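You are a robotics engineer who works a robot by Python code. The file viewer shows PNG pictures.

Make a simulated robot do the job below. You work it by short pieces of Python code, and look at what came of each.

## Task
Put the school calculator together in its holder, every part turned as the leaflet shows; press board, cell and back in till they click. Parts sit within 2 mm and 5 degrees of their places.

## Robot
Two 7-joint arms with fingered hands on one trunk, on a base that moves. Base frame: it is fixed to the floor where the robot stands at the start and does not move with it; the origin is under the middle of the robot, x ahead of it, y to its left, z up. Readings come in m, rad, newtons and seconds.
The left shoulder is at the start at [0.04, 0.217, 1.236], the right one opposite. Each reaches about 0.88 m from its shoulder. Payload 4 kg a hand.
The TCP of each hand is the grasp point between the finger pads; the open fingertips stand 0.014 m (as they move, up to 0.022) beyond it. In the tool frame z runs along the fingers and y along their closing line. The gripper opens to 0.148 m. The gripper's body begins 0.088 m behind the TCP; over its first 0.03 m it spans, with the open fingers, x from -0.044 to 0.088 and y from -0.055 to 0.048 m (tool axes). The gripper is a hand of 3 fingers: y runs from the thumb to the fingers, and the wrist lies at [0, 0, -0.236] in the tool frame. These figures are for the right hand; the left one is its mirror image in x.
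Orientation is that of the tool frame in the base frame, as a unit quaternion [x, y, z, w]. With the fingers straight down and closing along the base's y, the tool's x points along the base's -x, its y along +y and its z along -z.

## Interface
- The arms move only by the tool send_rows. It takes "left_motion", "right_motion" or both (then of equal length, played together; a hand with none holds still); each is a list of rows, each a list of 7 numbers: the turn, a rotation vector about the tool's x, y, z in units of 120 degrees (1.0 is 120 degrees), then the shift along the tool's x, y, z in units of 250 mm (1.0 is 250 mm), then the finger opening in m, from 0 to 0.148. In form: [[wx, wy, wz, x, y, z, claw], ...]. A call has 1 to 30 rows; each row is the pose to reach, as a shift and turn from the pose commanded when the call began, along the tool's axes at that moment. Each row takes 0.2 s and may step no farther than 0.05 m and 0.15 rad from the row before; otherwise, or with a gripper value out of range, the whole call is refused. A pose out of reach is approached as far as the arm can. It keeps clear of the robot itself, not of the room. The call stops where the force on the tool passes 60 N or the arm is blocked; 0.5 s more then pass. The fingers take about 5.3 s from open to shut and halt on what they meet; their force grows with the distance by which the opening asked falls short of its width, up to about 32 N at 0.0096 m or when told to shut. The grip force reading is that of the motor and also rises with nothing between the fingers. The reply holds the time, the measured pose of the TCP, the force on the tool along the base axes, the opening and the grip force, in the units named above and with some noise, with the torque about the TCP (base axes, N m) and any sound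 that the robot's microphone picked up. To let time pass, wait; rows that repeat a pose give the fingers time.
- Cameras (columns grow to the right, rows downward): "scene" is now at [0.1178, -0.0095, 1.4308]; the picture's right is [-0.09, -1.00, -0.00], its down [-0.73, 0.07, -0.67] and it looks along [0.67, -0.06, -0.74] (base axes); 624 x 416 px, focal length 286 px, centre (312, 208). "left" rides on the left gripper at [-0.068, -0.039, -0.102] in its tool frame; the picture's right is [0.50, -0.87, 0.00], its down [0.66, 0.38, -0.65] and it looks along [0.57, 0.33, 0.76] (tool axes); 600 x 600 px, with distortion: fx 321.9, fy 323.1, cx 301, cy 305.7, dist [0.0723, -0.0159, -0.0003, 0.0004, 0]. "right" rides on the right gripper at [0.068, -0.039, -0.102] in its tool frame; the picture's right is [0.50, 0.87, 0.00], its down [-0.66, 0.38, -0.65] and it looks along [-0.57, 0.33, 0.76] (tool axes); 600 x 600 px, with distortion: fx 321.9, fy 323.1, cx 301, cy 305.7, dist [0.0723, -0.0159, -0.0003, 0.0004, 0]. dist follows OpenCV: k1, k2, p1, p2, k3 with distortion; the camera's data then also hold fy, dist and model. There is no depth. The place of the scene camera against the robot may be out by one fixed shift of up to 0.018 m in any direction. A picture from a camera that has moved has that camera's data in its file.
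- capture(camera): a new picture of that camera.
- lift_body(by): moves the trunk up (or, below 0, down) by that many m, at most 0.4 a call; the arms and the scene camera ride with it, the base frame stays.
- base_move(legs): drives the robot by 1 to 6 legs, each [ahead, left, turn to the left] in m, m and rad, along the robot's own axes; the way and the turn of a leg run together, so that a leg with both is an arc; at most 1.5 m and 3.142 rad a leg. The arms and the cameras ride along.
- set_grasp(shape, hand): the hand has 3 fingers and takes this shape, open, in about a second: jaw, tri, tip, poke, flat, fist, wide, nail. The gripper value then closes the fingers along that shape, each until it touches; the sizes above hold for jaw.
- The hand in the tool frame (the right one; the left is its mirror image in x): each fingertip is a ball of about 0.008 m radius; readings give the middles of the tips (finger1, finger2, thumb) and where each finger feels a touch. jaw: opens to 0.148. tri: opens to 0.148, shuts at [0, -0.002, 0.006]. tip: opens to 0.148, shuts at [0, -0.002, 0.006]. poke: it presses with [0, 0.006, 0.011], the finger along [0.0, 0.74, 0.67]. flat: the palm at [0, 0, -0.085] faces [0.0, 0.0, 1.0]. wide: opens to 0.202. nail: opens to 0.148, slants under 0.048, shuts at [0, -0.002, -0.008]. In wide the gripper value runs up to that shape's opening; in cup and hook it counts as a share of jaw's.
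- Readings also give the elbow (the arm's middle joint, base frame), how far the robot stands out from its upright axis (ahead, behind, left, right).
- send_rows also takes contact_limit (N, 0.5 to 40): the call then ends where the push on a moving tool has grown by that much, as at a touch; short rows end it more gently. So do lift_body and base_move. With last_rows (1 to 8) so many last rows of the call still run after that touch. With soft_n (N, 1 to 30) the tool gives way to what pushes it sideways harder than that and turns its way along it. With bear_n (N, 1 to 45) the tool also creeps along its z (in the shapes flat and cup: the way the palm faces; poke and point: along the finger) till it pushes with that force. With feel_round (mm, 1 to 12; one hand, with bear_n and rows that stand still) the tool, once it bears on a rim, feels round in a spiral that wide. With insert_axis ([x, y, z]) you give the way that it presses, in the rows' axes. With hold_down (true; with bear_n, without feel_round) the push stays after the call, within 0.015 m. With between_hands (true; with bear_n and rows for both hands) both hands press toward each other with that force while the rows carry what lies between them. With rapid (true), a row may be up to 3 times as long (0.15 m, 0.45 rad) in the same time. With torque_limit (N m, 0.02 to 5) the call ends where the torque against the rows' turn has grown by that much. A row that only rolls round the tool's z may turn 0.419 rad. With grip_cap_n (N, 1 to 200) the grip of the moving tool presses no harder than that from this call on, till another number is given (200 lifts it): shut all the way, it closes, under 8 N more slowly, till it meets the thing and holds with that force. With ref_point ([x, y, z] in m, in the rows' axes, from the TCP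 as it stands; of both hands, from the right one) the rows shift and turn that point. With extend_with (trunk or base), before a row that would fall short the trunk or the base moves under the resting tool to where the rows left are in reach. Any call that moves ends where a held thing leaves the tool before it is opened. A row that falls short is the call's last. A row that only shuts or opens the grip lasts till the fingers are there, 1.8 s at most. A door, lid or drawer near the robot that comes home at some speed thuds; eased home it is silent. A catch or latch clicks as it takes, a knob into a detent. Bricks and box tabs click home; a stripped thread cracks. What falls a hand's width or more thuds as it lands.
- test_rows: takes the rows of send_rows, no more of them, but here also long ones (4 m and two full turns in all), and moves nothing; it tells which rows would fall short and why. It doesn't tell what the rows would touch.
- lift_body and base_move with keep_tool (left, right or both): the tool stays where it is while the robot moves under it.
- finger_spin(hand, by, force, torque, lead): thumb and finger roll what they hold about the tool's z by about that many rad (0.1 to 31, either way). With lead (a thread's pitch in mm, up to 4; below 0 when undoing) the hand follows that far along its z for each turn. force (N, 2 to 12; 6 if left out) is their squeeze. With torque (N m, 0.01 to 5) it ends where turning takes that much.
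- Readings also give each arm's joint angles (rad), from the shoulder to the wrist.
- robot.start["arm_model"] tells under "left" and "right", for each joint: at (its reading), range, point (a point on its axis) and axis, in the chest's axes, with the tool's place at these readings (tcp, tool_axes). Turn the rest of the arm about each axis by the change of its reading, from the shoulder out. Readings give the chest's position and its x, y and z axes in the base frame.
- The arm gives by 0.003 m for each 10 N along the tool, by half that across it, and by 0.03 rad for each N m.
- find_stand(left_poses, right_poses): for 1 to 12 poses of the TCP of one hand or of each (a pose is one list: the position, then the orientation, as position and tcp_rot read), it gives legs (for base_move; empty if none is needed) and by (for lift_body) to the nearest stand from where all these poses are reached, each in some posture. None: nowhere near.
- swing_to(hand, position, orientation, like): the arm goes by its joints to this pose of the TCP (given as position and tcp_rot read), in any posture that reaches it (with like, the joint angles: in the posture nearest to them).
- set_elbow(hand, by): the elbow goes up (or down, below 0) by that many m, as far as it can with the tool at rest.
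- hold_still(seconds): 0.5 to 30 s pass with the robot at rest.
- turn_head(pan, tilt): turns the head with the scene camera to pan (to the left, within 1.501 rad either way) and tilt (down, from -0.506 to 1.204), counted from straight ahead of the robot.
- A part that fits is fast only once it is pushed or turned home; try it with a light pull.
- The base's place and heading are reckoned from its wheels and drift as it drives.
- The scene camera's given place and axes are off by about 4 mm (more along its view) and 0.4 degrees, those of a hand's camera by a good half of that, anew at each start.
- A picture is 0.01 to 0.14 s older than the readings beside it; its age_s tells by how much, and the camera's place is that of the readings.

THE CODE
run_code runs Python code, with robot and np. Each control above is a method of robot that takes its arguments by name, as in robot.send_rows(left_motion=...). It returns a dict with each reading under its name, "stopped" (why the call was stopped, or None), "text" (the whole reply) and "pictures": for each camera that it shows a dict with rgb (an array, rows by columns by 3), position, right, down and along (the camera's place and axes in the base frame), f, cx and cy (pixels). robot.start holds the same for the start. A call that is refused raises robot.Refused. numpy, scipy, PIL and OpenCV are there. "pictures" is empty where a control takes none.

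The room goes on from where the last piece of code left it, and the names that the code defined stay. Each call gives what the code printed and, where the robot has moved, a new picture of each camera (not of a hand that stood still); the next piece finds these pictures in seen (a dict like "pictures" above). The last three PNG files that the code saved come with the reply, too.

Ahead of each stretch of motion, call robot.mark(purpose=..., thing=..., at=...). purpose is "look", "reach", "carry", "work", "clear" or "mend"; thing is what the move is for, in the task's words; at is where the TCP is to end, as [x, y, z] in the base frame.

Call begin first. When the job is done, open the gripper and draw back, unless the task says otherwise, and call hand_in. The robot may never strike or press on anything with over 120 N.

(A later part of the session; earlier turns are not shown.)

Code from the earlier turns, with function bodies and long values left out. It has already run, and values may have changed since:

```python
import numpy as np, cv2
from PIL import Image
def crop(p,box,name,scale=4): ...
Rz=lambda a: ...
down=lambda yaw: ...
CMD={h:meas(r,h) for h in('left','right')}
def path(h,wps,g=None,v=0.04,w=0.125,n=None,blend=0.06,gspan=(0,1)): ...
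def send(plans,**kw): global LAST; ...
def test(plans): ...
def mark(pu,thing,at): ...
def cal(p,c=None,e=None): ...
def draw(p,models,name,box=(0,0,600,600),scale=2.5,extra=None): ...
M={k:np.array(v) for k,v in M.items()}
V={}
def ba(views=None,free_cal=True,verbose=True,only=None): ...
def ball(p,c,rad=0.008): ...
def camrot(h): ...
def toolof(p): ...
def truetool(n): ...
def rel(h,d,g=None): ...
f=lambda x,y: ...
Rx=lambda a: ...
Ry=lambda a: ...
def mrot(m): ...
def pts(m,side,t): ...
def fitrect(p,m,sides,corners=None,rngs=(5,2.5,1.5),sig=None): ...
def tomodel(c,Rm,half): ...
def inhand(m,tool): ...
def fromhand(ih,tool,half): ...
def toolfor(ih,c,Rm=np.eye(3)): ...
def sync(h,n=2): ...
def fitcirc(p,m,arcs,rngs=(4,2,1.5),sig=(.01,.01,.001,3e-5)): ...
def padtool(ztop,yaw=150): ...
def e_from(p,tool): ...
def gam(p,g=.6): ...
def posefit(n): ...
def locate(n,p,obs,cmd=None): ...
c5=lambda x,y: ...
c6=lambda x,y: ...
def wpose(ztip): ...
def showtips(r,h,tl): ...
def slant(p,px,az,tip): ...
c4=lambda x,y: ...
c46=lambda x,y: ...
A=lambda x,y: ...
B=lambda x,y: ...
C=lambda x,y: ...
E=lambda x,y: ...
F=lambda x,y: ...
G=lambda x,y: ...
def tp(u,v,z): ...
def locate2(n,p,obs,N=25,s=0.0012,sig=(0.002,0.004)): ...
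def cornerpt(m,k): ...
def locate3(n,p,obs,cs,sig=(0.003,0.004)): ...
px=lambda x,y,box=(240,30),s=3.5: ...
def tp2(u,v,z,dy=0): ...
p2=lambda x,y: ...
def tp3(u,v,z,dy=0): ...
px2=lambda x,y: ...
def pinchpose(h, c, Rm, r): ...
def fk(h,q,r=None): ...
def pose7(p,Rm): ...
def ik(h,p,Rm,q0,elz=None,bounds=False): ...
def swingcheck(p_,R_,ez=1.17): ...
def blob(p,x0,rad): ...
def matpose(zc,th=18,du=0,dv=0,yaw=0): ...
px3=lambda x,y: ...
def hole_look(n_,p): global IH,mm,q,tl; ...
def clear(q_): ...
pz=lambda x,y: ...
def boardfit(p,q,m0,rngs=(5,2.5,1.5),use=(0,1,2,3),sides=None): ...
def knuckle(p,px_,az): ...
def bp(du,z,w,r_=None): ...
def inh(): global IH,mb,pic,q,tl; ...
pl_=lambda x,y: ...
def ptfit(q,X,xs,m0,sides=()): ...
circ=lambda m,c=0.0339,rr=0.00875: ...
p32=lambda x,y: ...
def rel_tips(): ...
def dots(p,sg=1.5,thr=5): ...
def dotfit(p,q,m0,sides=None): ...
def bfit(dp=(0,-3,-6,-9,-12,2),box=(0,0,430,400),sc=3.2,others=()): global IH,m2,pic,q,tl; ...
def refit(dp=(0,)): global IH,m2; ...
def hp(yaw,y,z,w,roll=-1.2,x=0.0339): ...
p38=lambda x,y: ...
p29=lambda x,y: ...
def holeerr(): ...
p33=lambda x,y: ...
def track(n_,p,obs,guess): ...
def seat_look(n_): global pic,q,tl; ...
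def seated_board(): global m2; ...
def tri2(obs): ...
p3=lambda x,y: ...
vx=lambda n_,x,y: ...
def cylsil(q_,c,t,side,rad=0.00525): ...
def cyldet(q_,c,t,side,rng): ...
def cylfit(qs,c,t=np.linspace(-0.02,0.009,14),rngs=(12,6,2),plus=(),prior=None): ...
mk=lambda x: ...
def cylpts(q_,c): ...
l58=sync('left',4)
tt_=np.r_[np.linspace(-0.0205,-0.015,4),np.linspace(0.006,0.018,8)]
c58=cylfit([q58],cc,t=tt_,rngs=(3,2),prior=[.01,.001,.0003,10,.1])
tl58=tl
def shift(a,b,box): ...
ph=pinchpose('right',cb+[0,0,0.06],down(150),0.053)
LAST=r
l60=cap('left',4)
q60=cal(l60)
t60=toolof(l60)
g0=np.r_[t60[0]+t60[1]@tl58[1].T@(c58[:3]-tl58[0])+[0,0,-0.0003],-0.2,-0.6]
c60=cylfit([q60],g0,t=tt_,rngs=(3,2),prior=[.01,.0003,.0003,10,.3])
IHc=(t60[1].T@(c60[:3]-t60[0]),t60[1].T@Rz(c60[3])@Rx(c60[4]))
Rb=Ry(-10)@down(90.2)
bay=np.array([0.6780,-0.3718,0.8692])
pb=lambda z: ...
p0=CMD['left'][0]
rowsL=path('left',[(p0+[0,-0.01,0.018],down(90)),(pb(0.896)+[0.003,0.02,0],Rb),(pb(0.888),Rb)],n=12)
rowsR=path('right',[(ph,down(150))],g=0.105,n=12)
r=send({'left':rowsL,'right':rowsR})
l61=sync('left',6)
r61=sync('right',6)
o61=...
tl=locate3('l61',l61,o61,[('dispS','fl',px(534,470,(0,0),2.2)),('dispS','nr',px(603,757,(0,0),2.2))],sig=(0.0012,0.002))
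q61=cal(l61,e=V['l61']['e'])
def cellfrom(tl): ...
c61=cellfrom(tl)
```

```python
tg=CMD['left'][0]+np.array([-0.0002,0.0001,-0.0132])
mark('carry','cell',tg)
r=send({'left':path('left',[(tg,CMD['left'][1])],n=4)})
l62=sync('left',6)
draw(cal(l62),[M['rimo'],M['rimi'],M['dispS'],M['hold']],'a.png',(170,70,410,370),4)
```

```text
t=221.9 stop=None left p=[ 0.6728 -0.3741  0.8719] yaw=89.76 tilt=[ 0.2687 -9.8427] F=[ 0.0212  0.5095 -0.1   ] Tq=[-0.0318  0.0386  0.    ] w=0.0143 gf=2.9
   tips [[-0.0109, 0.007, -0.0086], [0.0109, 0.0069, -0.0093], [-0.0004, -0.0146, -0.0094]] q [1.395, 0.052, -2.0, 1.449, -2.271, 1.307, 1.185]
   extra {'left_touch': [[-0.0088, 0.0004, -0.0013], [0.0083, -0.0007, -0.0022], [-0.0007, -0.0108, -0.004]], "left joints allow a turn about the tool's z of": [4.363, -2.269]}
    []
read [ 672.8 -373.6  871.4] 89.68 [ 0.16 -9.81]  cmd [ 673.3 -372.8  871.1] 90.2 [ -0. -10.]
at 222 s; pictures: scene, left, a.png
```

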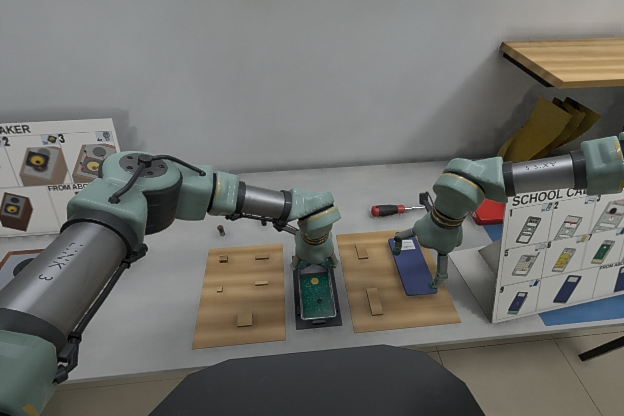

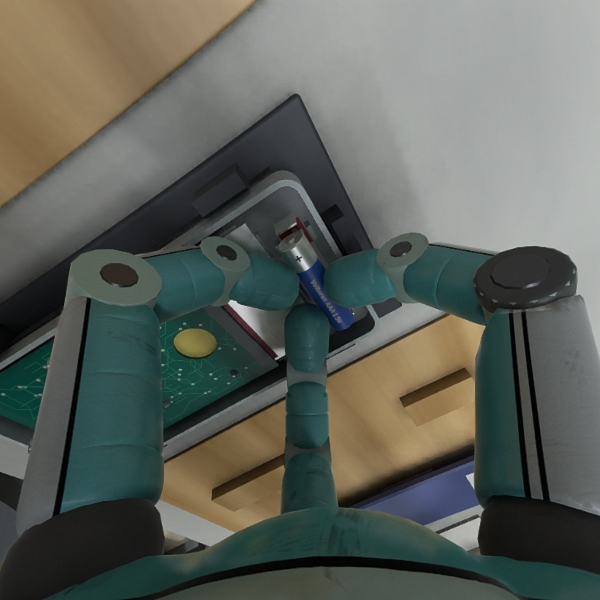

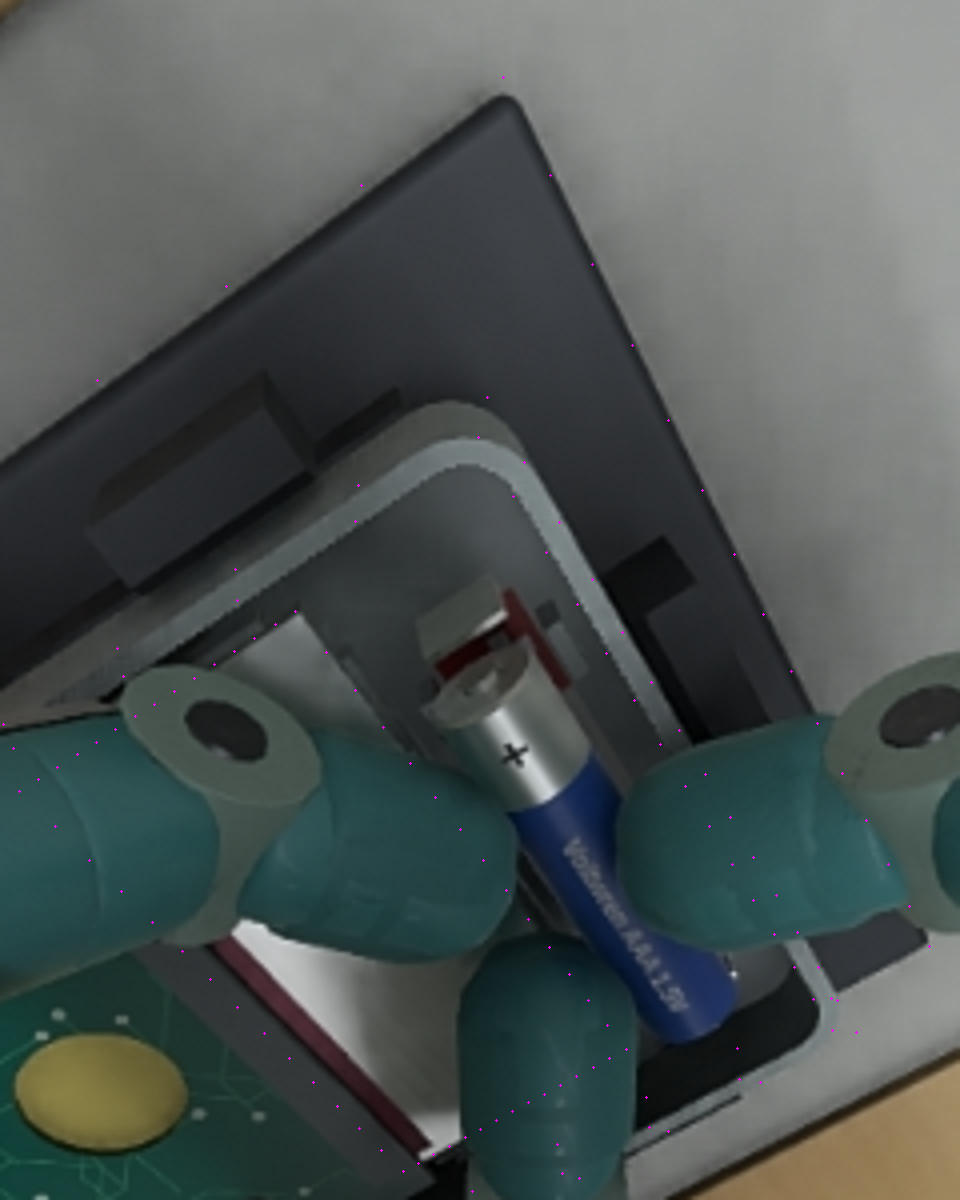

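```python
o62={'dispS':[('l',0.45,0.95),('f',0.65,0.95)],'rimi':[('l',0.6,0.88),('f',0.15,0.75),('r',0.6,0.88)],'rimo':[('l',0.6,0.88),('f',0.15,0.75)],'hold':[('f',0.0,0.9)],'boardS':[('r',-0.3,0.8)]}
tl=locate3('l62',l62,o62,[('dispS','fl',px(301,610,(170,70),4)),('dispS','nr',px(423,1162,(170,70),4))],sig=(0.002,0.003))
q62=cal(l62,e=V['l62']['e']); tl62=tl
c62=cellfrom(tl); print(c62,shift(l58,l62,(292,254,304,266)))
draw(q62,[M['rimo'],M['rimi'],M['dispS'],M['hold'],M['boardS']],'a.png',(170,150,410,390),5,extra=np.r_[cylpts(q62,c62)])
showtips(LAST,'left',tl)
```

```text
corner res [ 1.6 -0.4 -2.2  0.6]
l62 inliers 114 / 126 [-0.7 -0.4 -0.3 -3.2  2.   1.1]
true tool [ 672.5 -373.2  871.6] 89.69 [-0.07 -9.83]
[ 0.677  -0.3722  0.8753 -0.4682 -0.8349] (array([ 0.9 , -1.45]), 0.939)
[ 664.1587 -362.2795  878.8972] [ 7.7381 -2.1438 -6.0651]
[ 664.0183 -384.0789  879.6091] [ 8.715   2.551  -5.6983]
[ 685.2469 -372.8941  883.3769] [-2.8202  0.3141 -5.9697]
at 222 s; pictures: a.png
```

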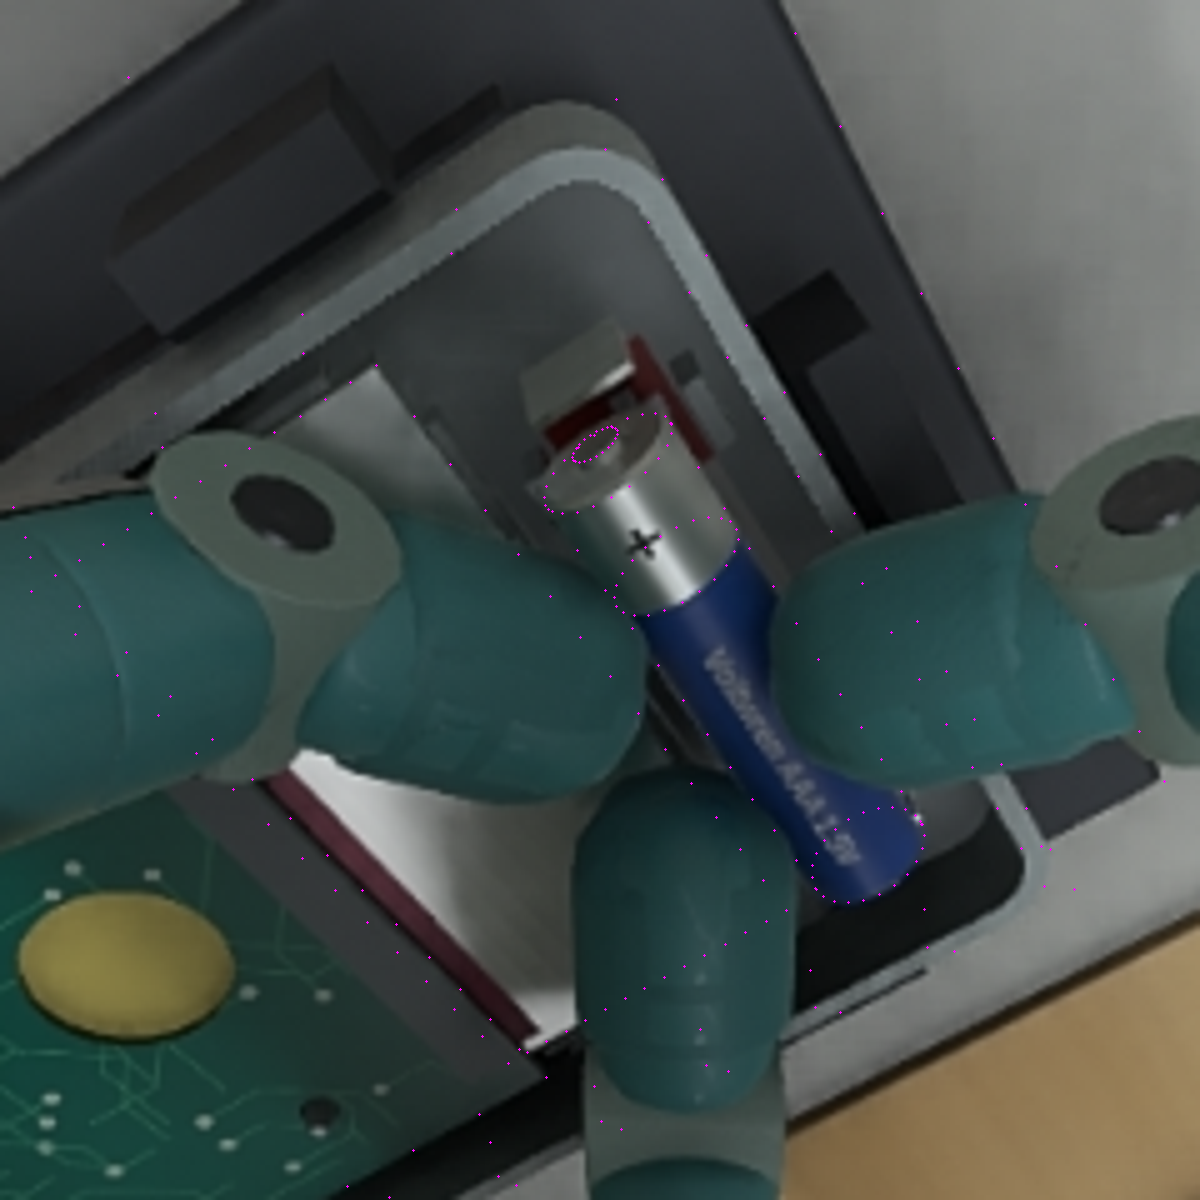

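```python
d=np.array([0.0007,0.0004,-0.001])
mark('carry','cell',CMD['left'][0]+d)
r=send({'left':[rel('left',d,g) for g in (0.012,0.012,0.018,0.022)]})
l63=sync('left',6)
showtips(r,'left',toolof(l63))
draw(cal(l63),[M['rimo'],M['rimi'],M['dispS']],'a.png',(170,150,410,390),5,extra=cylpts(cal(l63),np.r_[bay+[0,0,0.0013],0,0]))
```

```text
t=223.5 stop=None left p=[ 0.6735 -0.3731  0.8708] yaw=89.76 tilt=[ 0.1076 -9.8232] F=[0.4049 1.2394 1.6   ] Tq=[-0.073   0.0384  0.    ] w=0.0227 gf=0.0
   tips [[-0.015, 0.0102, -0.0091], [0.0149, 0.0098, -0.0091], [-0.0003, -0.0185, -0.0093]] q [1.391, 0.054, -2.0, 1.442, -2.269, 1.304, 1.18]
   extra {'left_mean force': [-0.16, 0.42, 1.01], 'left_touch': [None, [0.0363, 0.0209, -0.0078], None], 'right_mean force': [0.0, 0.05, 0.14], "left joints allow a turn about the tool's z of": [4.363, -2.269]}
    []
read [ 672.  -373.   871.1] 89.67 [ 0.04 -9.75]  cmd [ 674.  -372.4  870.1] 90.2 [ -0. -10.]
[ 660.4858 -357.9769  878.3715] None
[ 660.711  -387.8787  878.3889] [-10.8404 -21.3337  -3.1965]
[ 688.654  -372.8449  883.403 ] None
at 224 s; pictures: scene, left, a.png
```

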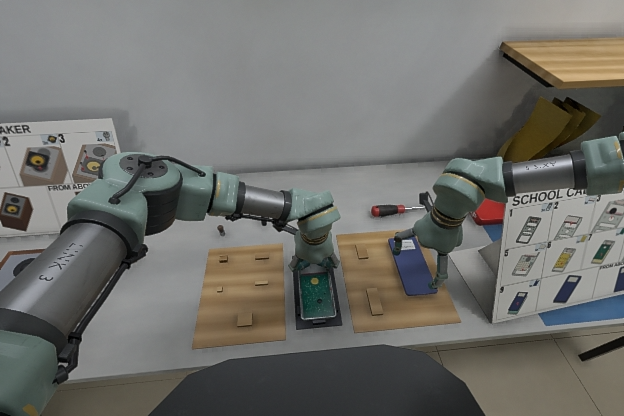

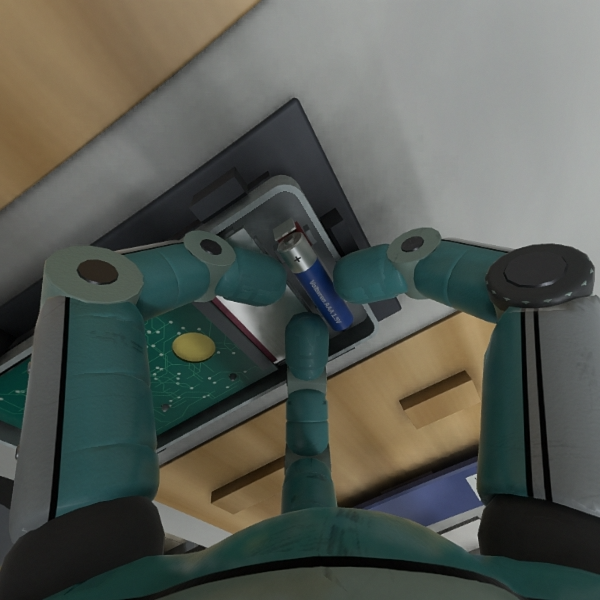

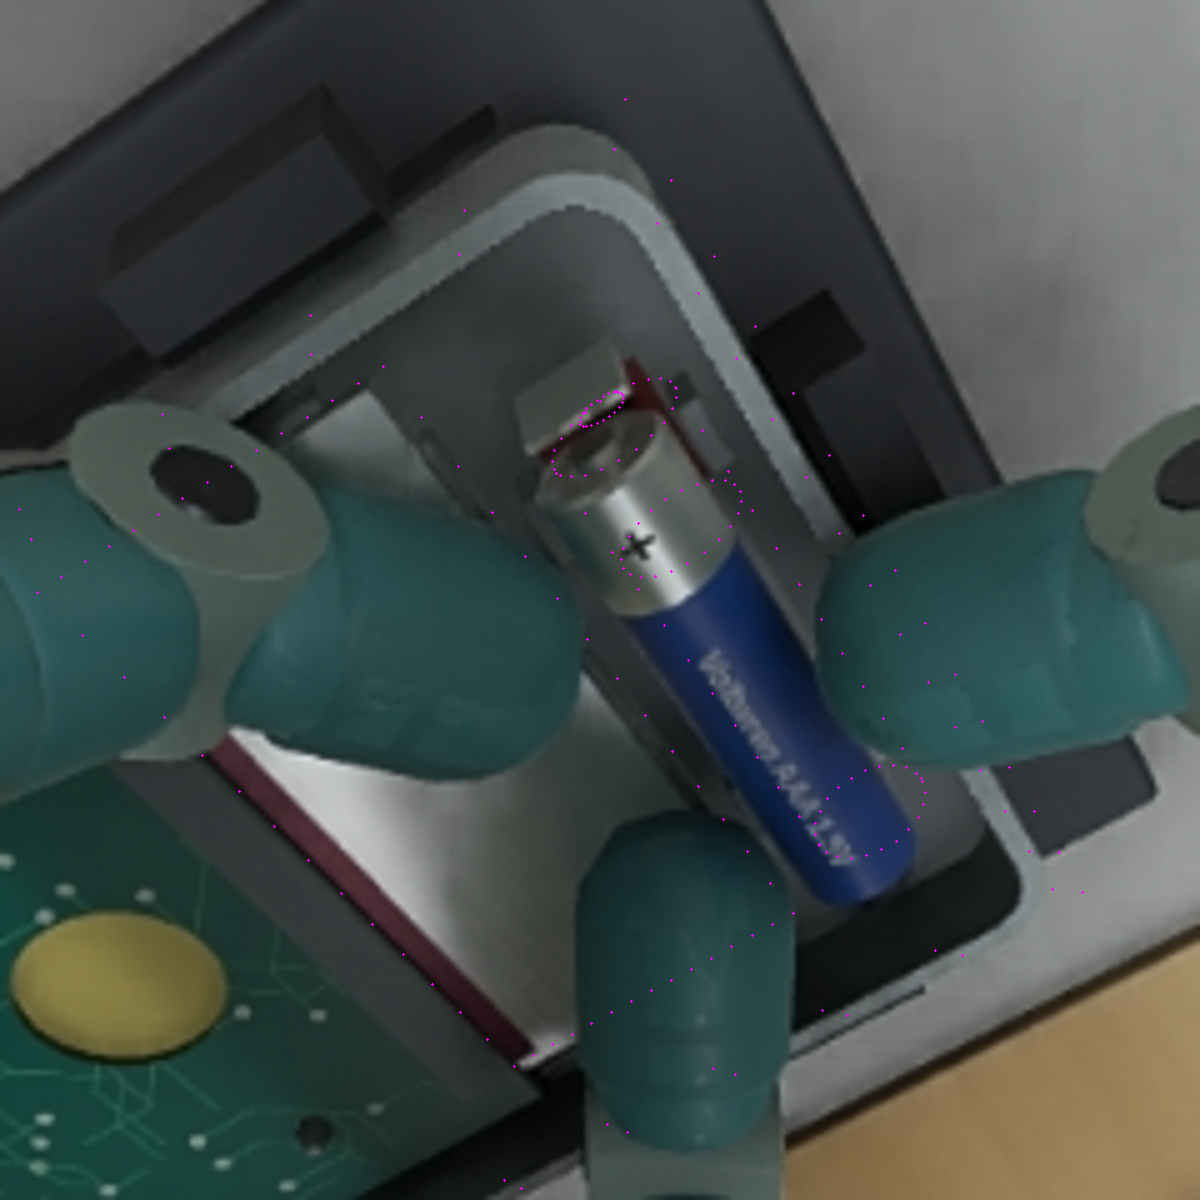

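```python
o63={'dispS':[('l',0.6,0.95),('f',0.75,0.95)],'rimi':[('l',0.65,0.88),('f',0.15,0.75),('r',0.6,0.88),('f',-0.8,-0.55)],'rimo':[('l',0.65,0.88),('f',0.15,0.75)],'hold':[('f',0.1,0.9)],'boardS':[('r',-0.3,0.8)]}
tl=locate3('l63',l63,o63,[('dispS','fl',px(368,388,(170,150),5)),('dispS','nr',px(523,1068,(170,150),5))],sig=(0.002,0.003))
q63=cal(l63,e=V['l63']['e']); tl63=tl
c63=cellfrom(tl); print(c63,shift(l62,l63,(292,254,304,266)))
t2=np.r_[np.linspace(-0.0205,-0.012,5),np.linspace(0.0,0.018,10)]
c63=cylfit([q63],c63,t=t2,rngs=(3,2),prior=[.01,.001,.003,10,3])
draw(q63,[M['rimo'],M['rimi'],M['dispS']],'a.png',(250,200,390,350),8,extra=np.r_[cylpts(q63,c63)])
im=np.array(Image.fromarray(l63['rgb']).crop((250,200,390,350)).resize((1120,1200),Image.LANCZOS)).astype(float); Image.fromarray((255*(im/255)**0.6).astype(np.uint8)).save('b.png')
showtips(LAST,'left',tl)
```

```text
corner res [ 1.7 -0.5 -2.3  0.6]
l63 inliers 123 / 140 [ 0.5 -1.8  0.2 -1.9  3.   0.6]
true tool [ 673.5 -372.6  870.2] 89.74 [-0.13 -9.82]
[ 0.678  -0.3716  0.8738 -0.4219 -0.9068] (array([-0.91,  0.49]), 0.983)
cell [ 677.1 -371.6  869.8] [-1.27 -0.7 ] n 18 med 0.11
[ 661.9517 -357.5676  877.4004] None
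[ 662.2061 -387.469   877.5132] [-10.8153 -21.3544  -3.1431]
[ 690.1277 -372.3918  882.5164] None
at 224 s; pictures: a.png, b.png
```

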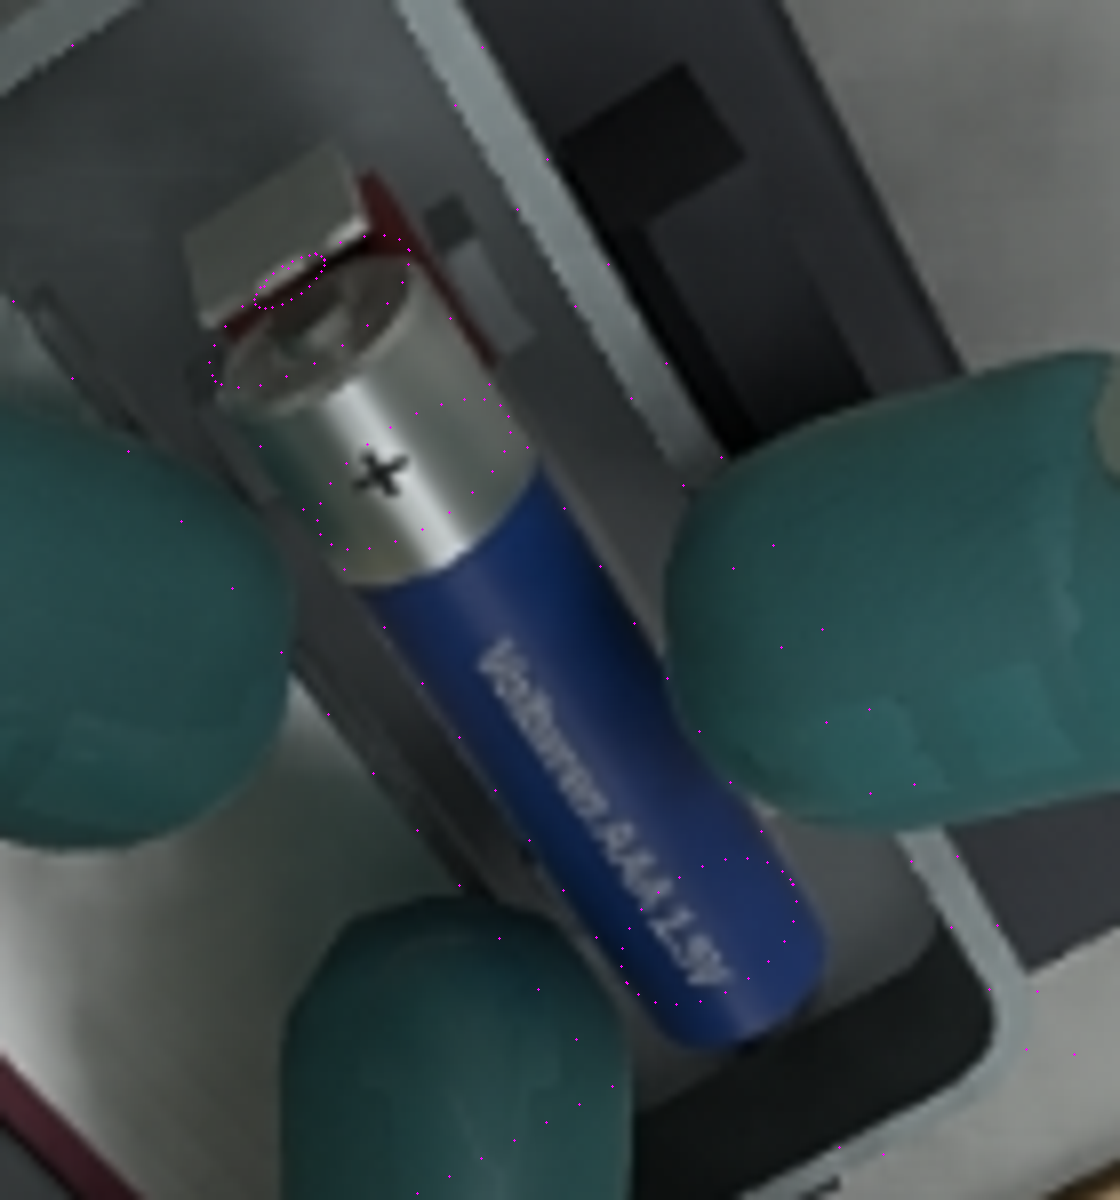

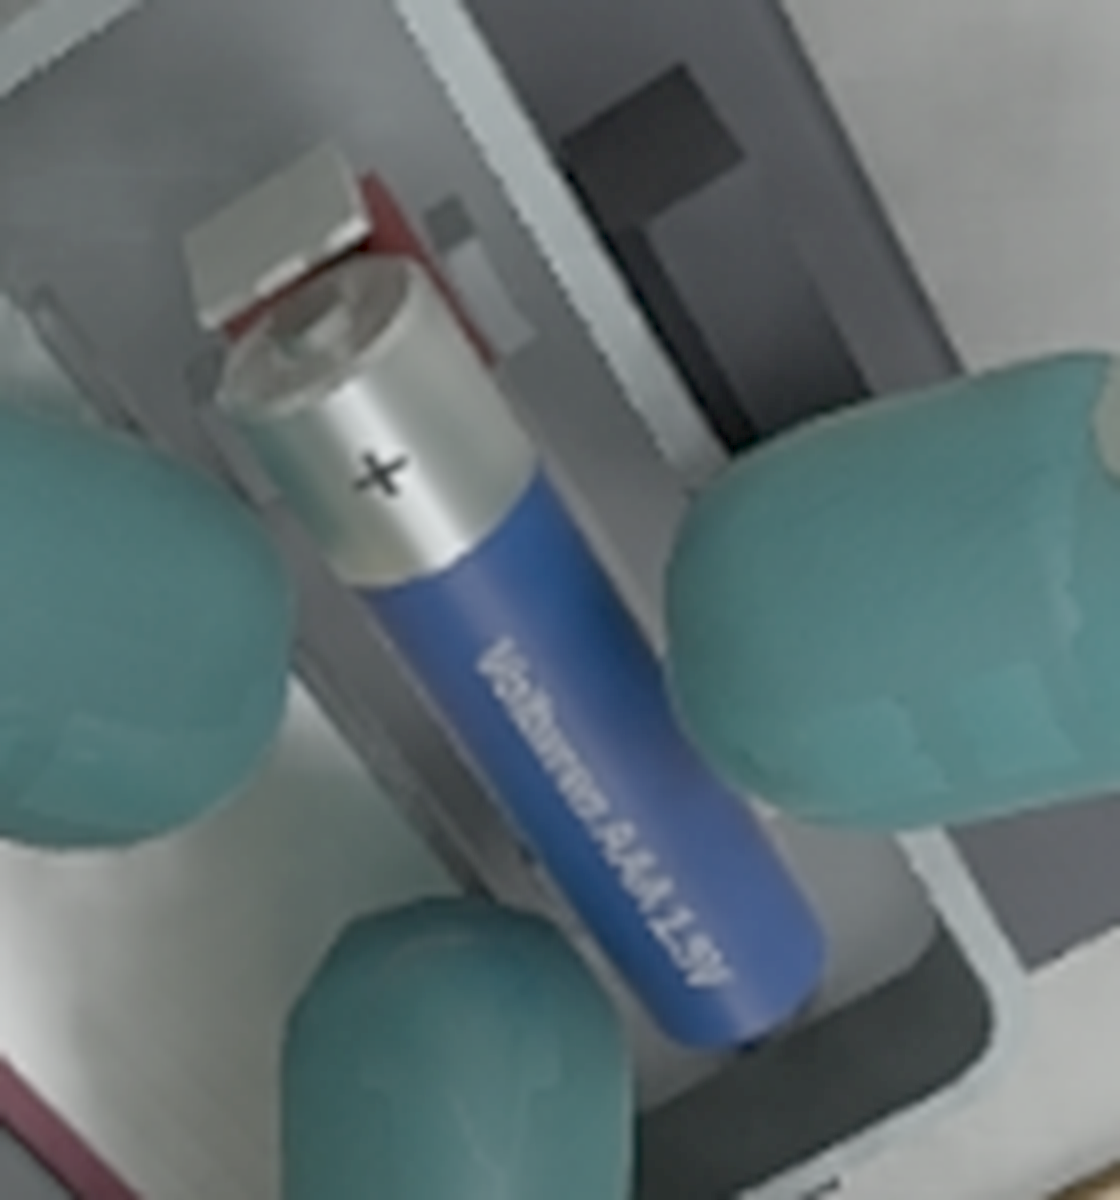

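```python
Rp=Ry(-7)@down(90.3)
off=CMD['left'][0]-tl63[0]; print(off)
Vc=np.array([0,-0.002,0.0037])
pp=lambda z:np.array([bay[0],bay[1]-0.0004,z])-Rp@Vc+np.array([0.0003,0.0002,0])
print(pp(0.878),CMD['left'][0])
mark('reach','cell',pp(0.878))
p0=CMD['left'][0]
rows=[(p0+[0,0,0.006],Ry(-9)@down(90.2),0.022),(pp(0.878),Rp,0.014),(pp(0.878),Rp,0.0)]
r=send({'left':rows},grip_cap_n=4)
l64=sync('left',6)
showtips(r,'left',toolof(l64))
draw(cal(l64),[M['rimo'],M['rimi'],M['dispS']],'a.png',(170,150,410,390),5,extra=cylpts(cal(l64),np.r_[bay+[0,0,0.0045],0,0]))
```

```text
[ 0.0005  0.0003 -0.    ]
[ 0.6759 -0.372   0.8814] [ 0.674  -0.3724  0.8701]
t=225.5 stop=None left p=[ 0.6764 -0.3729  0.8821] yaw=89.65 tilt=[ 0.294  -6.8986] F=[-0.1184 -0.4858  0.1   ] Tq=[-0.0097  0.0024 -0.01  ] w=0.0 gf=3.2
   tips [[-0.0071, 0.0042, -0.0068], [0.0067, 0.0041, -0.0072], [0.0004, -0.0071, -0.0072]] q [1.408, 0.051, -1.979, 1.407, -2.185, 1.328, 1.096]
   extra {"left joints allow a turn about the tool's z of": [4.189, -2.269]}
    []
read [ 675.1 -373.2  882.5] 89.62 [ 0.36 -6.94]  cmd [ 675.9 -372.   881.4] 90.3 [-0. -7.]
[ 670.1408 -366.1341  888.8165] None
[ 670.1072 -379.9367  889.1286] None
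[ 681.2635 -373.7145  890.526 ] None
at 226 s; pictures: scene, left, a.png
```

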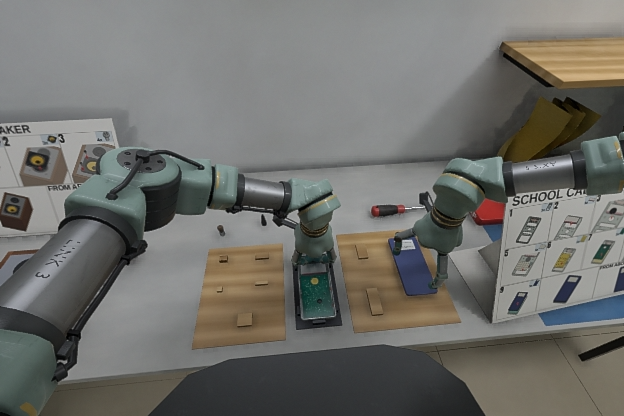

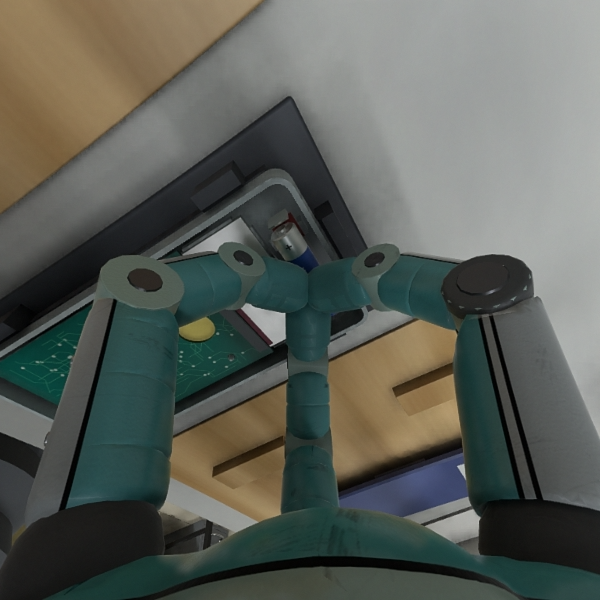

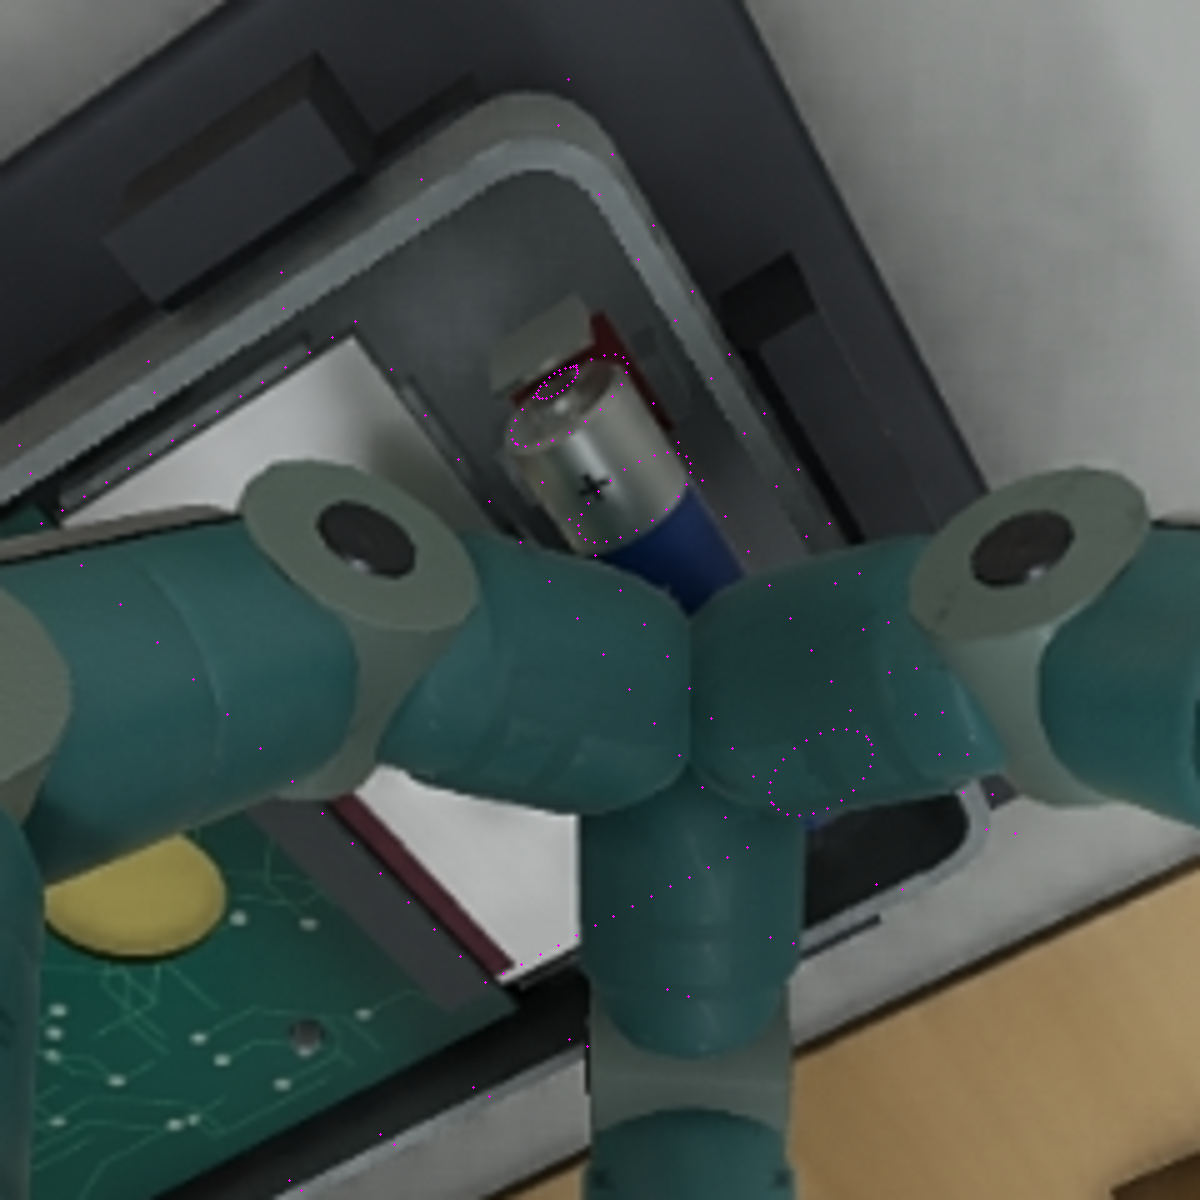

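```python
o64={'dispS':[('l',0.0,0.95),('f',0.55,0.95)],'rimi':[('l',0.45,0.88),('r',0.65,0.88),('l',-0.6,-0.2)],'rimo':[('l',0.45,0.8)],'hold':[('f',0.0,0.9)],'boardS':[('r',-0.4,0.8)]}
tl=locate3('l64',l64,o64,[('dispS','fl',px(354,336,(170,150),5)),('dispS','nr',px(499,983,(170,150),5))],sig=(0.002,0.003))
q64=cal(l64,e=V['l64']['e']); tl64=tl
showtips(LAST,'left',tl)
c63=cellfrom(tl63)+[-0.0004,0,0,0,0]
draw(q64,[M['rimo'],M['rimi'],M['dispS']],'a.png',(220,160,390,360),6,extra=np.r_[cylpts(q64,c63)])
print((tl[0]+tl[1]@np.array([0,-0.0015,0.0048]))*1000)
```

```text
corner res [ 1.2 -0.4 -1.7  0.5]
l64 inliers 100 / 112 [-0.  -1.7  0.7 -3.4  0.5 -0.1]
true tool [ 675.5 -372.8  881.2] 89.64 [ 0.18 -6.86]
[ 670.6051 -365.7236  887.4826] None
[ 670.5726 -379.5251  887.8384] None
[ 681.7307 -373.2982  889.1997] None
[ 677.606  -372.8245  876.6187]
at 226 s; pictures: a.png
```

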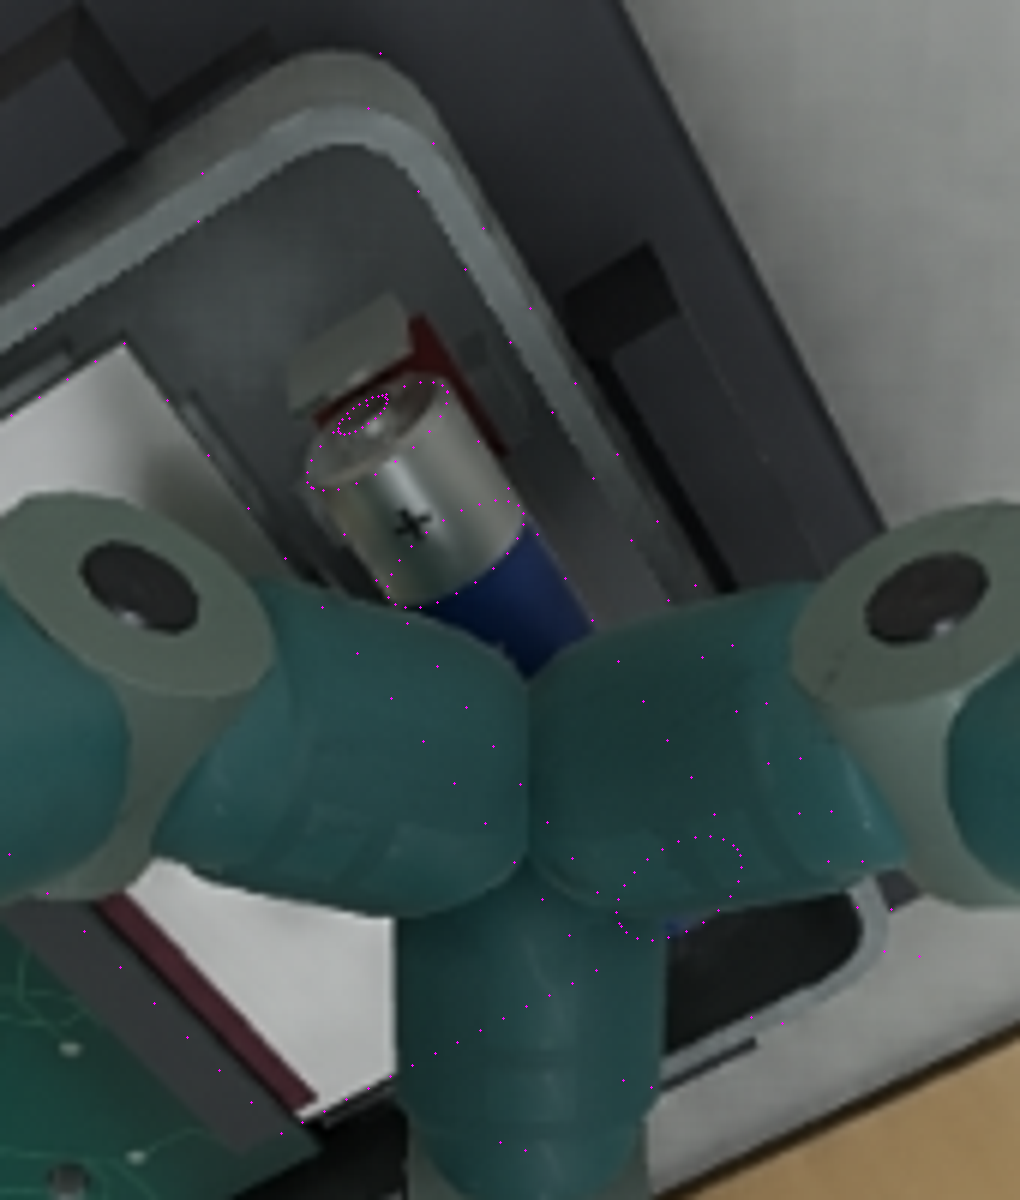

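```python
mark('work','cell',CMD['left'][0]+[0.0006,0.0008,-0.009])
r=send({'left':[rel('left',[0.0006,0.0008,-z/1000]) for z in (2,3.5,5,6.5,8,9)]},contact_limit=12)
l65=sync('left',6)
showtips(r,'left',toolof(l65))
draw(cal(l65),[M['rimo'],M['rimi'],M['dispS']],'a.png',(170,150,410,390),5,extra=cylpts(cal(l65),np.r_[bay,0,0]))
```

```text
t=227.0 stop=None left p=[ 0.6773 -0.3714  0.8737] yaw=89.65 tilt=[ 0.4351 -7.0789] F=[0.3576 1.0451 5.1   ] Tq=[ 0.0123 -0.0339  0.02  ] w=0.0 gf=4.2
   tips [[-0.0071, 0.0042, -0.0068], [0.0067, 0.0041, -0.0072], [0.0004, -0.0071, -0.0072]] q [1.396, 0.049, -1.983, 1.391, -2.19, 1.318, 1.093]
   extra {"left joints allow a turn about the tool's z of": [4.189, -2.269], 'heard': 'snap'}
    []
read [ 677.9 -371.9  875. ] 89.75 [ 0.26 -7.11]  cmd [ 676.5 -371.2  872.4] 90.3 [-0. -7.]
[ 672.9042 -364.8011  881.2375] None
[ 672.8981 -378.6031  881.576 ] None
[ 684.0374 -372.3553  882.9944] None
at 227 s; pictures: scene, left, a.png
```

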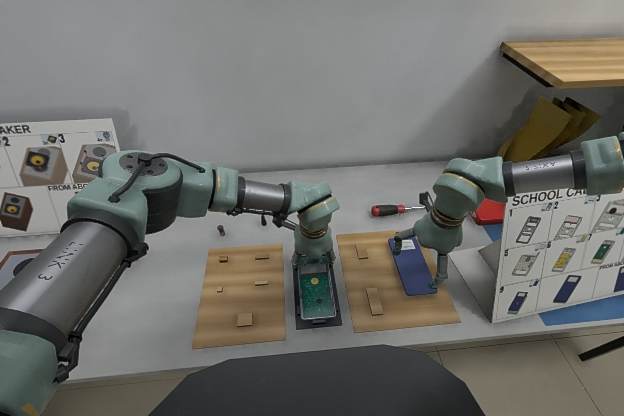

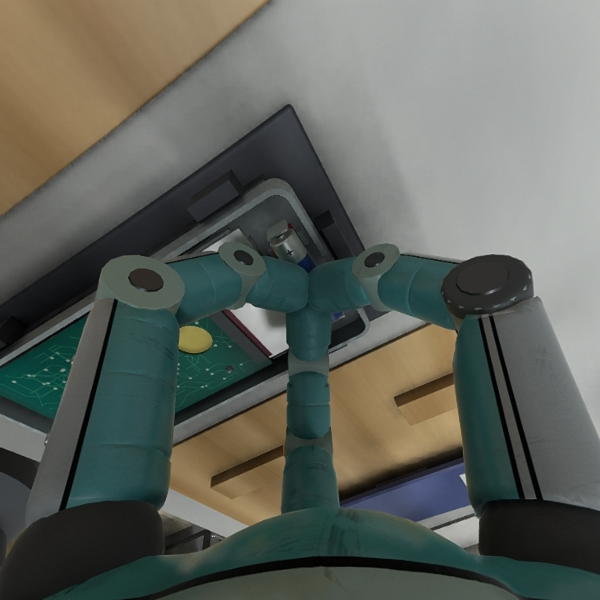

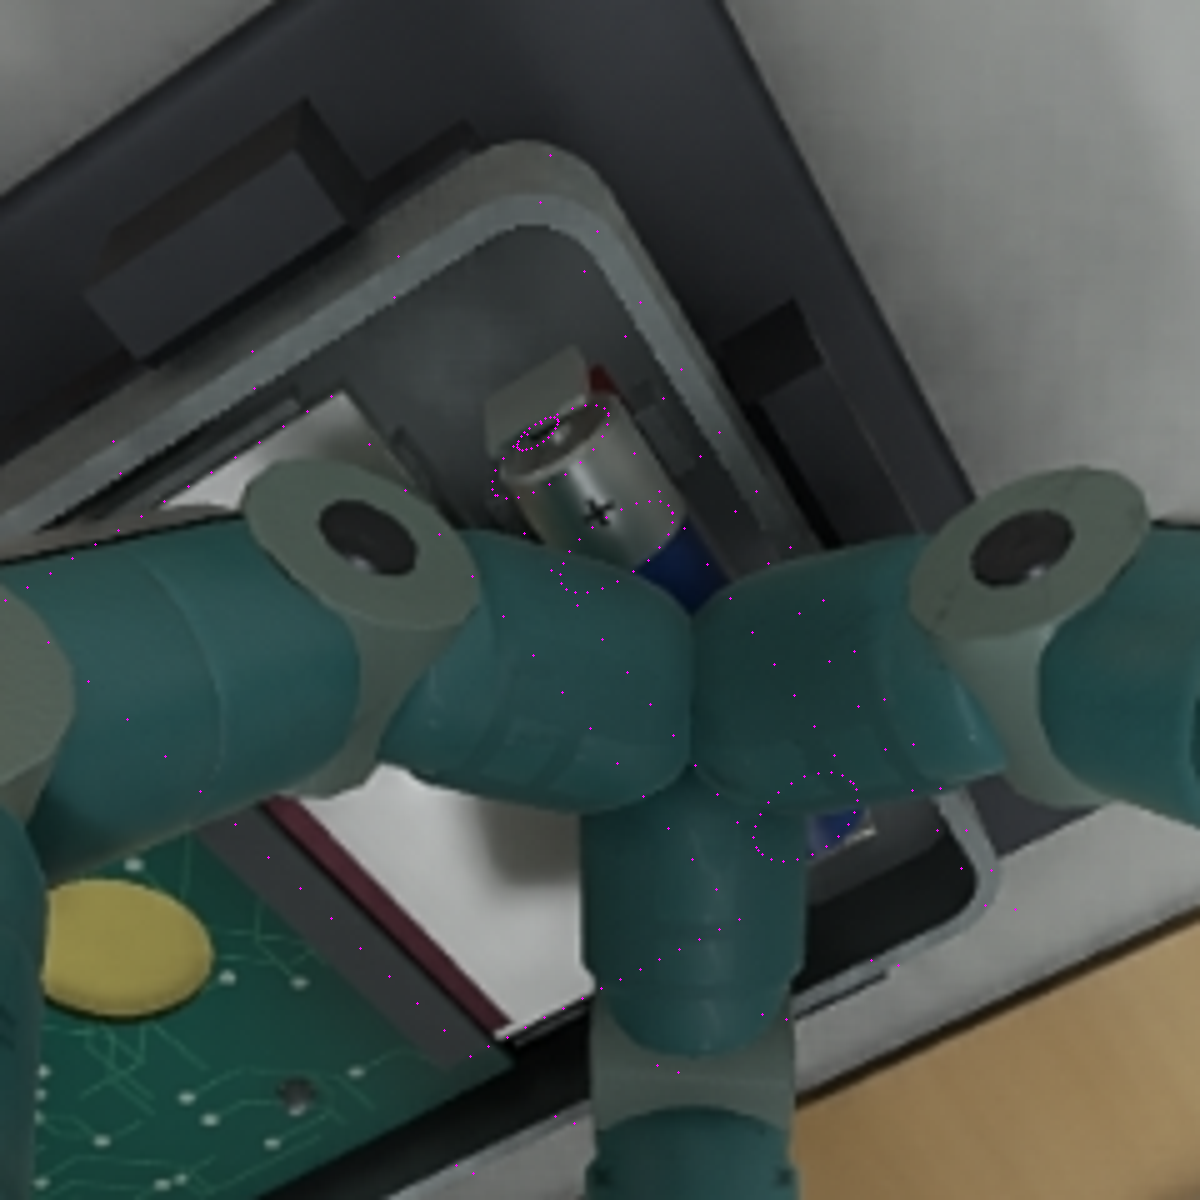

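```python
tg=np.array([0.668,-0.345,0.915])
mark('clear','cell',tg)
p0=CMD['left'][0]
rows=path('left',[(p0+[0,0,0.015],Rp),(tg,Ry(-3)@down(95))],g=0.04,n=6,gspan=(0.25,1))
r=send({'left':rows})
l66=sync('left',8)
draw(cal(l66),[M['rimo'],M['rimi'],M['dispS'],M['boardS']],'a.png',(80,150,420,450),4,extra=cylpts(cal(l66),np.r_[bay,0,0]))
```

```text
t=228.8 stop=None left p=[ 0.6677 -0.3454  0.9164] yaw=94.38 tilt=[ 0.3219 -3.0349] F=[0.  0.  0.6] Tq=[-0.0097  0.0024 -0.01  ] w=0.038 gf=0.0
   tips [[-0.0244, 0.014, -0.008], [0.0245, 0.0143, -0.0079], [0.0008, -0.0284, -0.0074]] q [1.468, 0.138, -1.939, 1.499, -2.108, 1.393, 1.103]
   extra {"left joints allow a turn about the tool's z of": [4.189, -2.269]}
    []
read [ 667.8 -346.8  915.9] 94.32 [ 0.25 -2.97]  cmd [ 668. -345.  915.] 95.0 [-0. -3.]
at 229 s; pictures: scene, left, a.png
```

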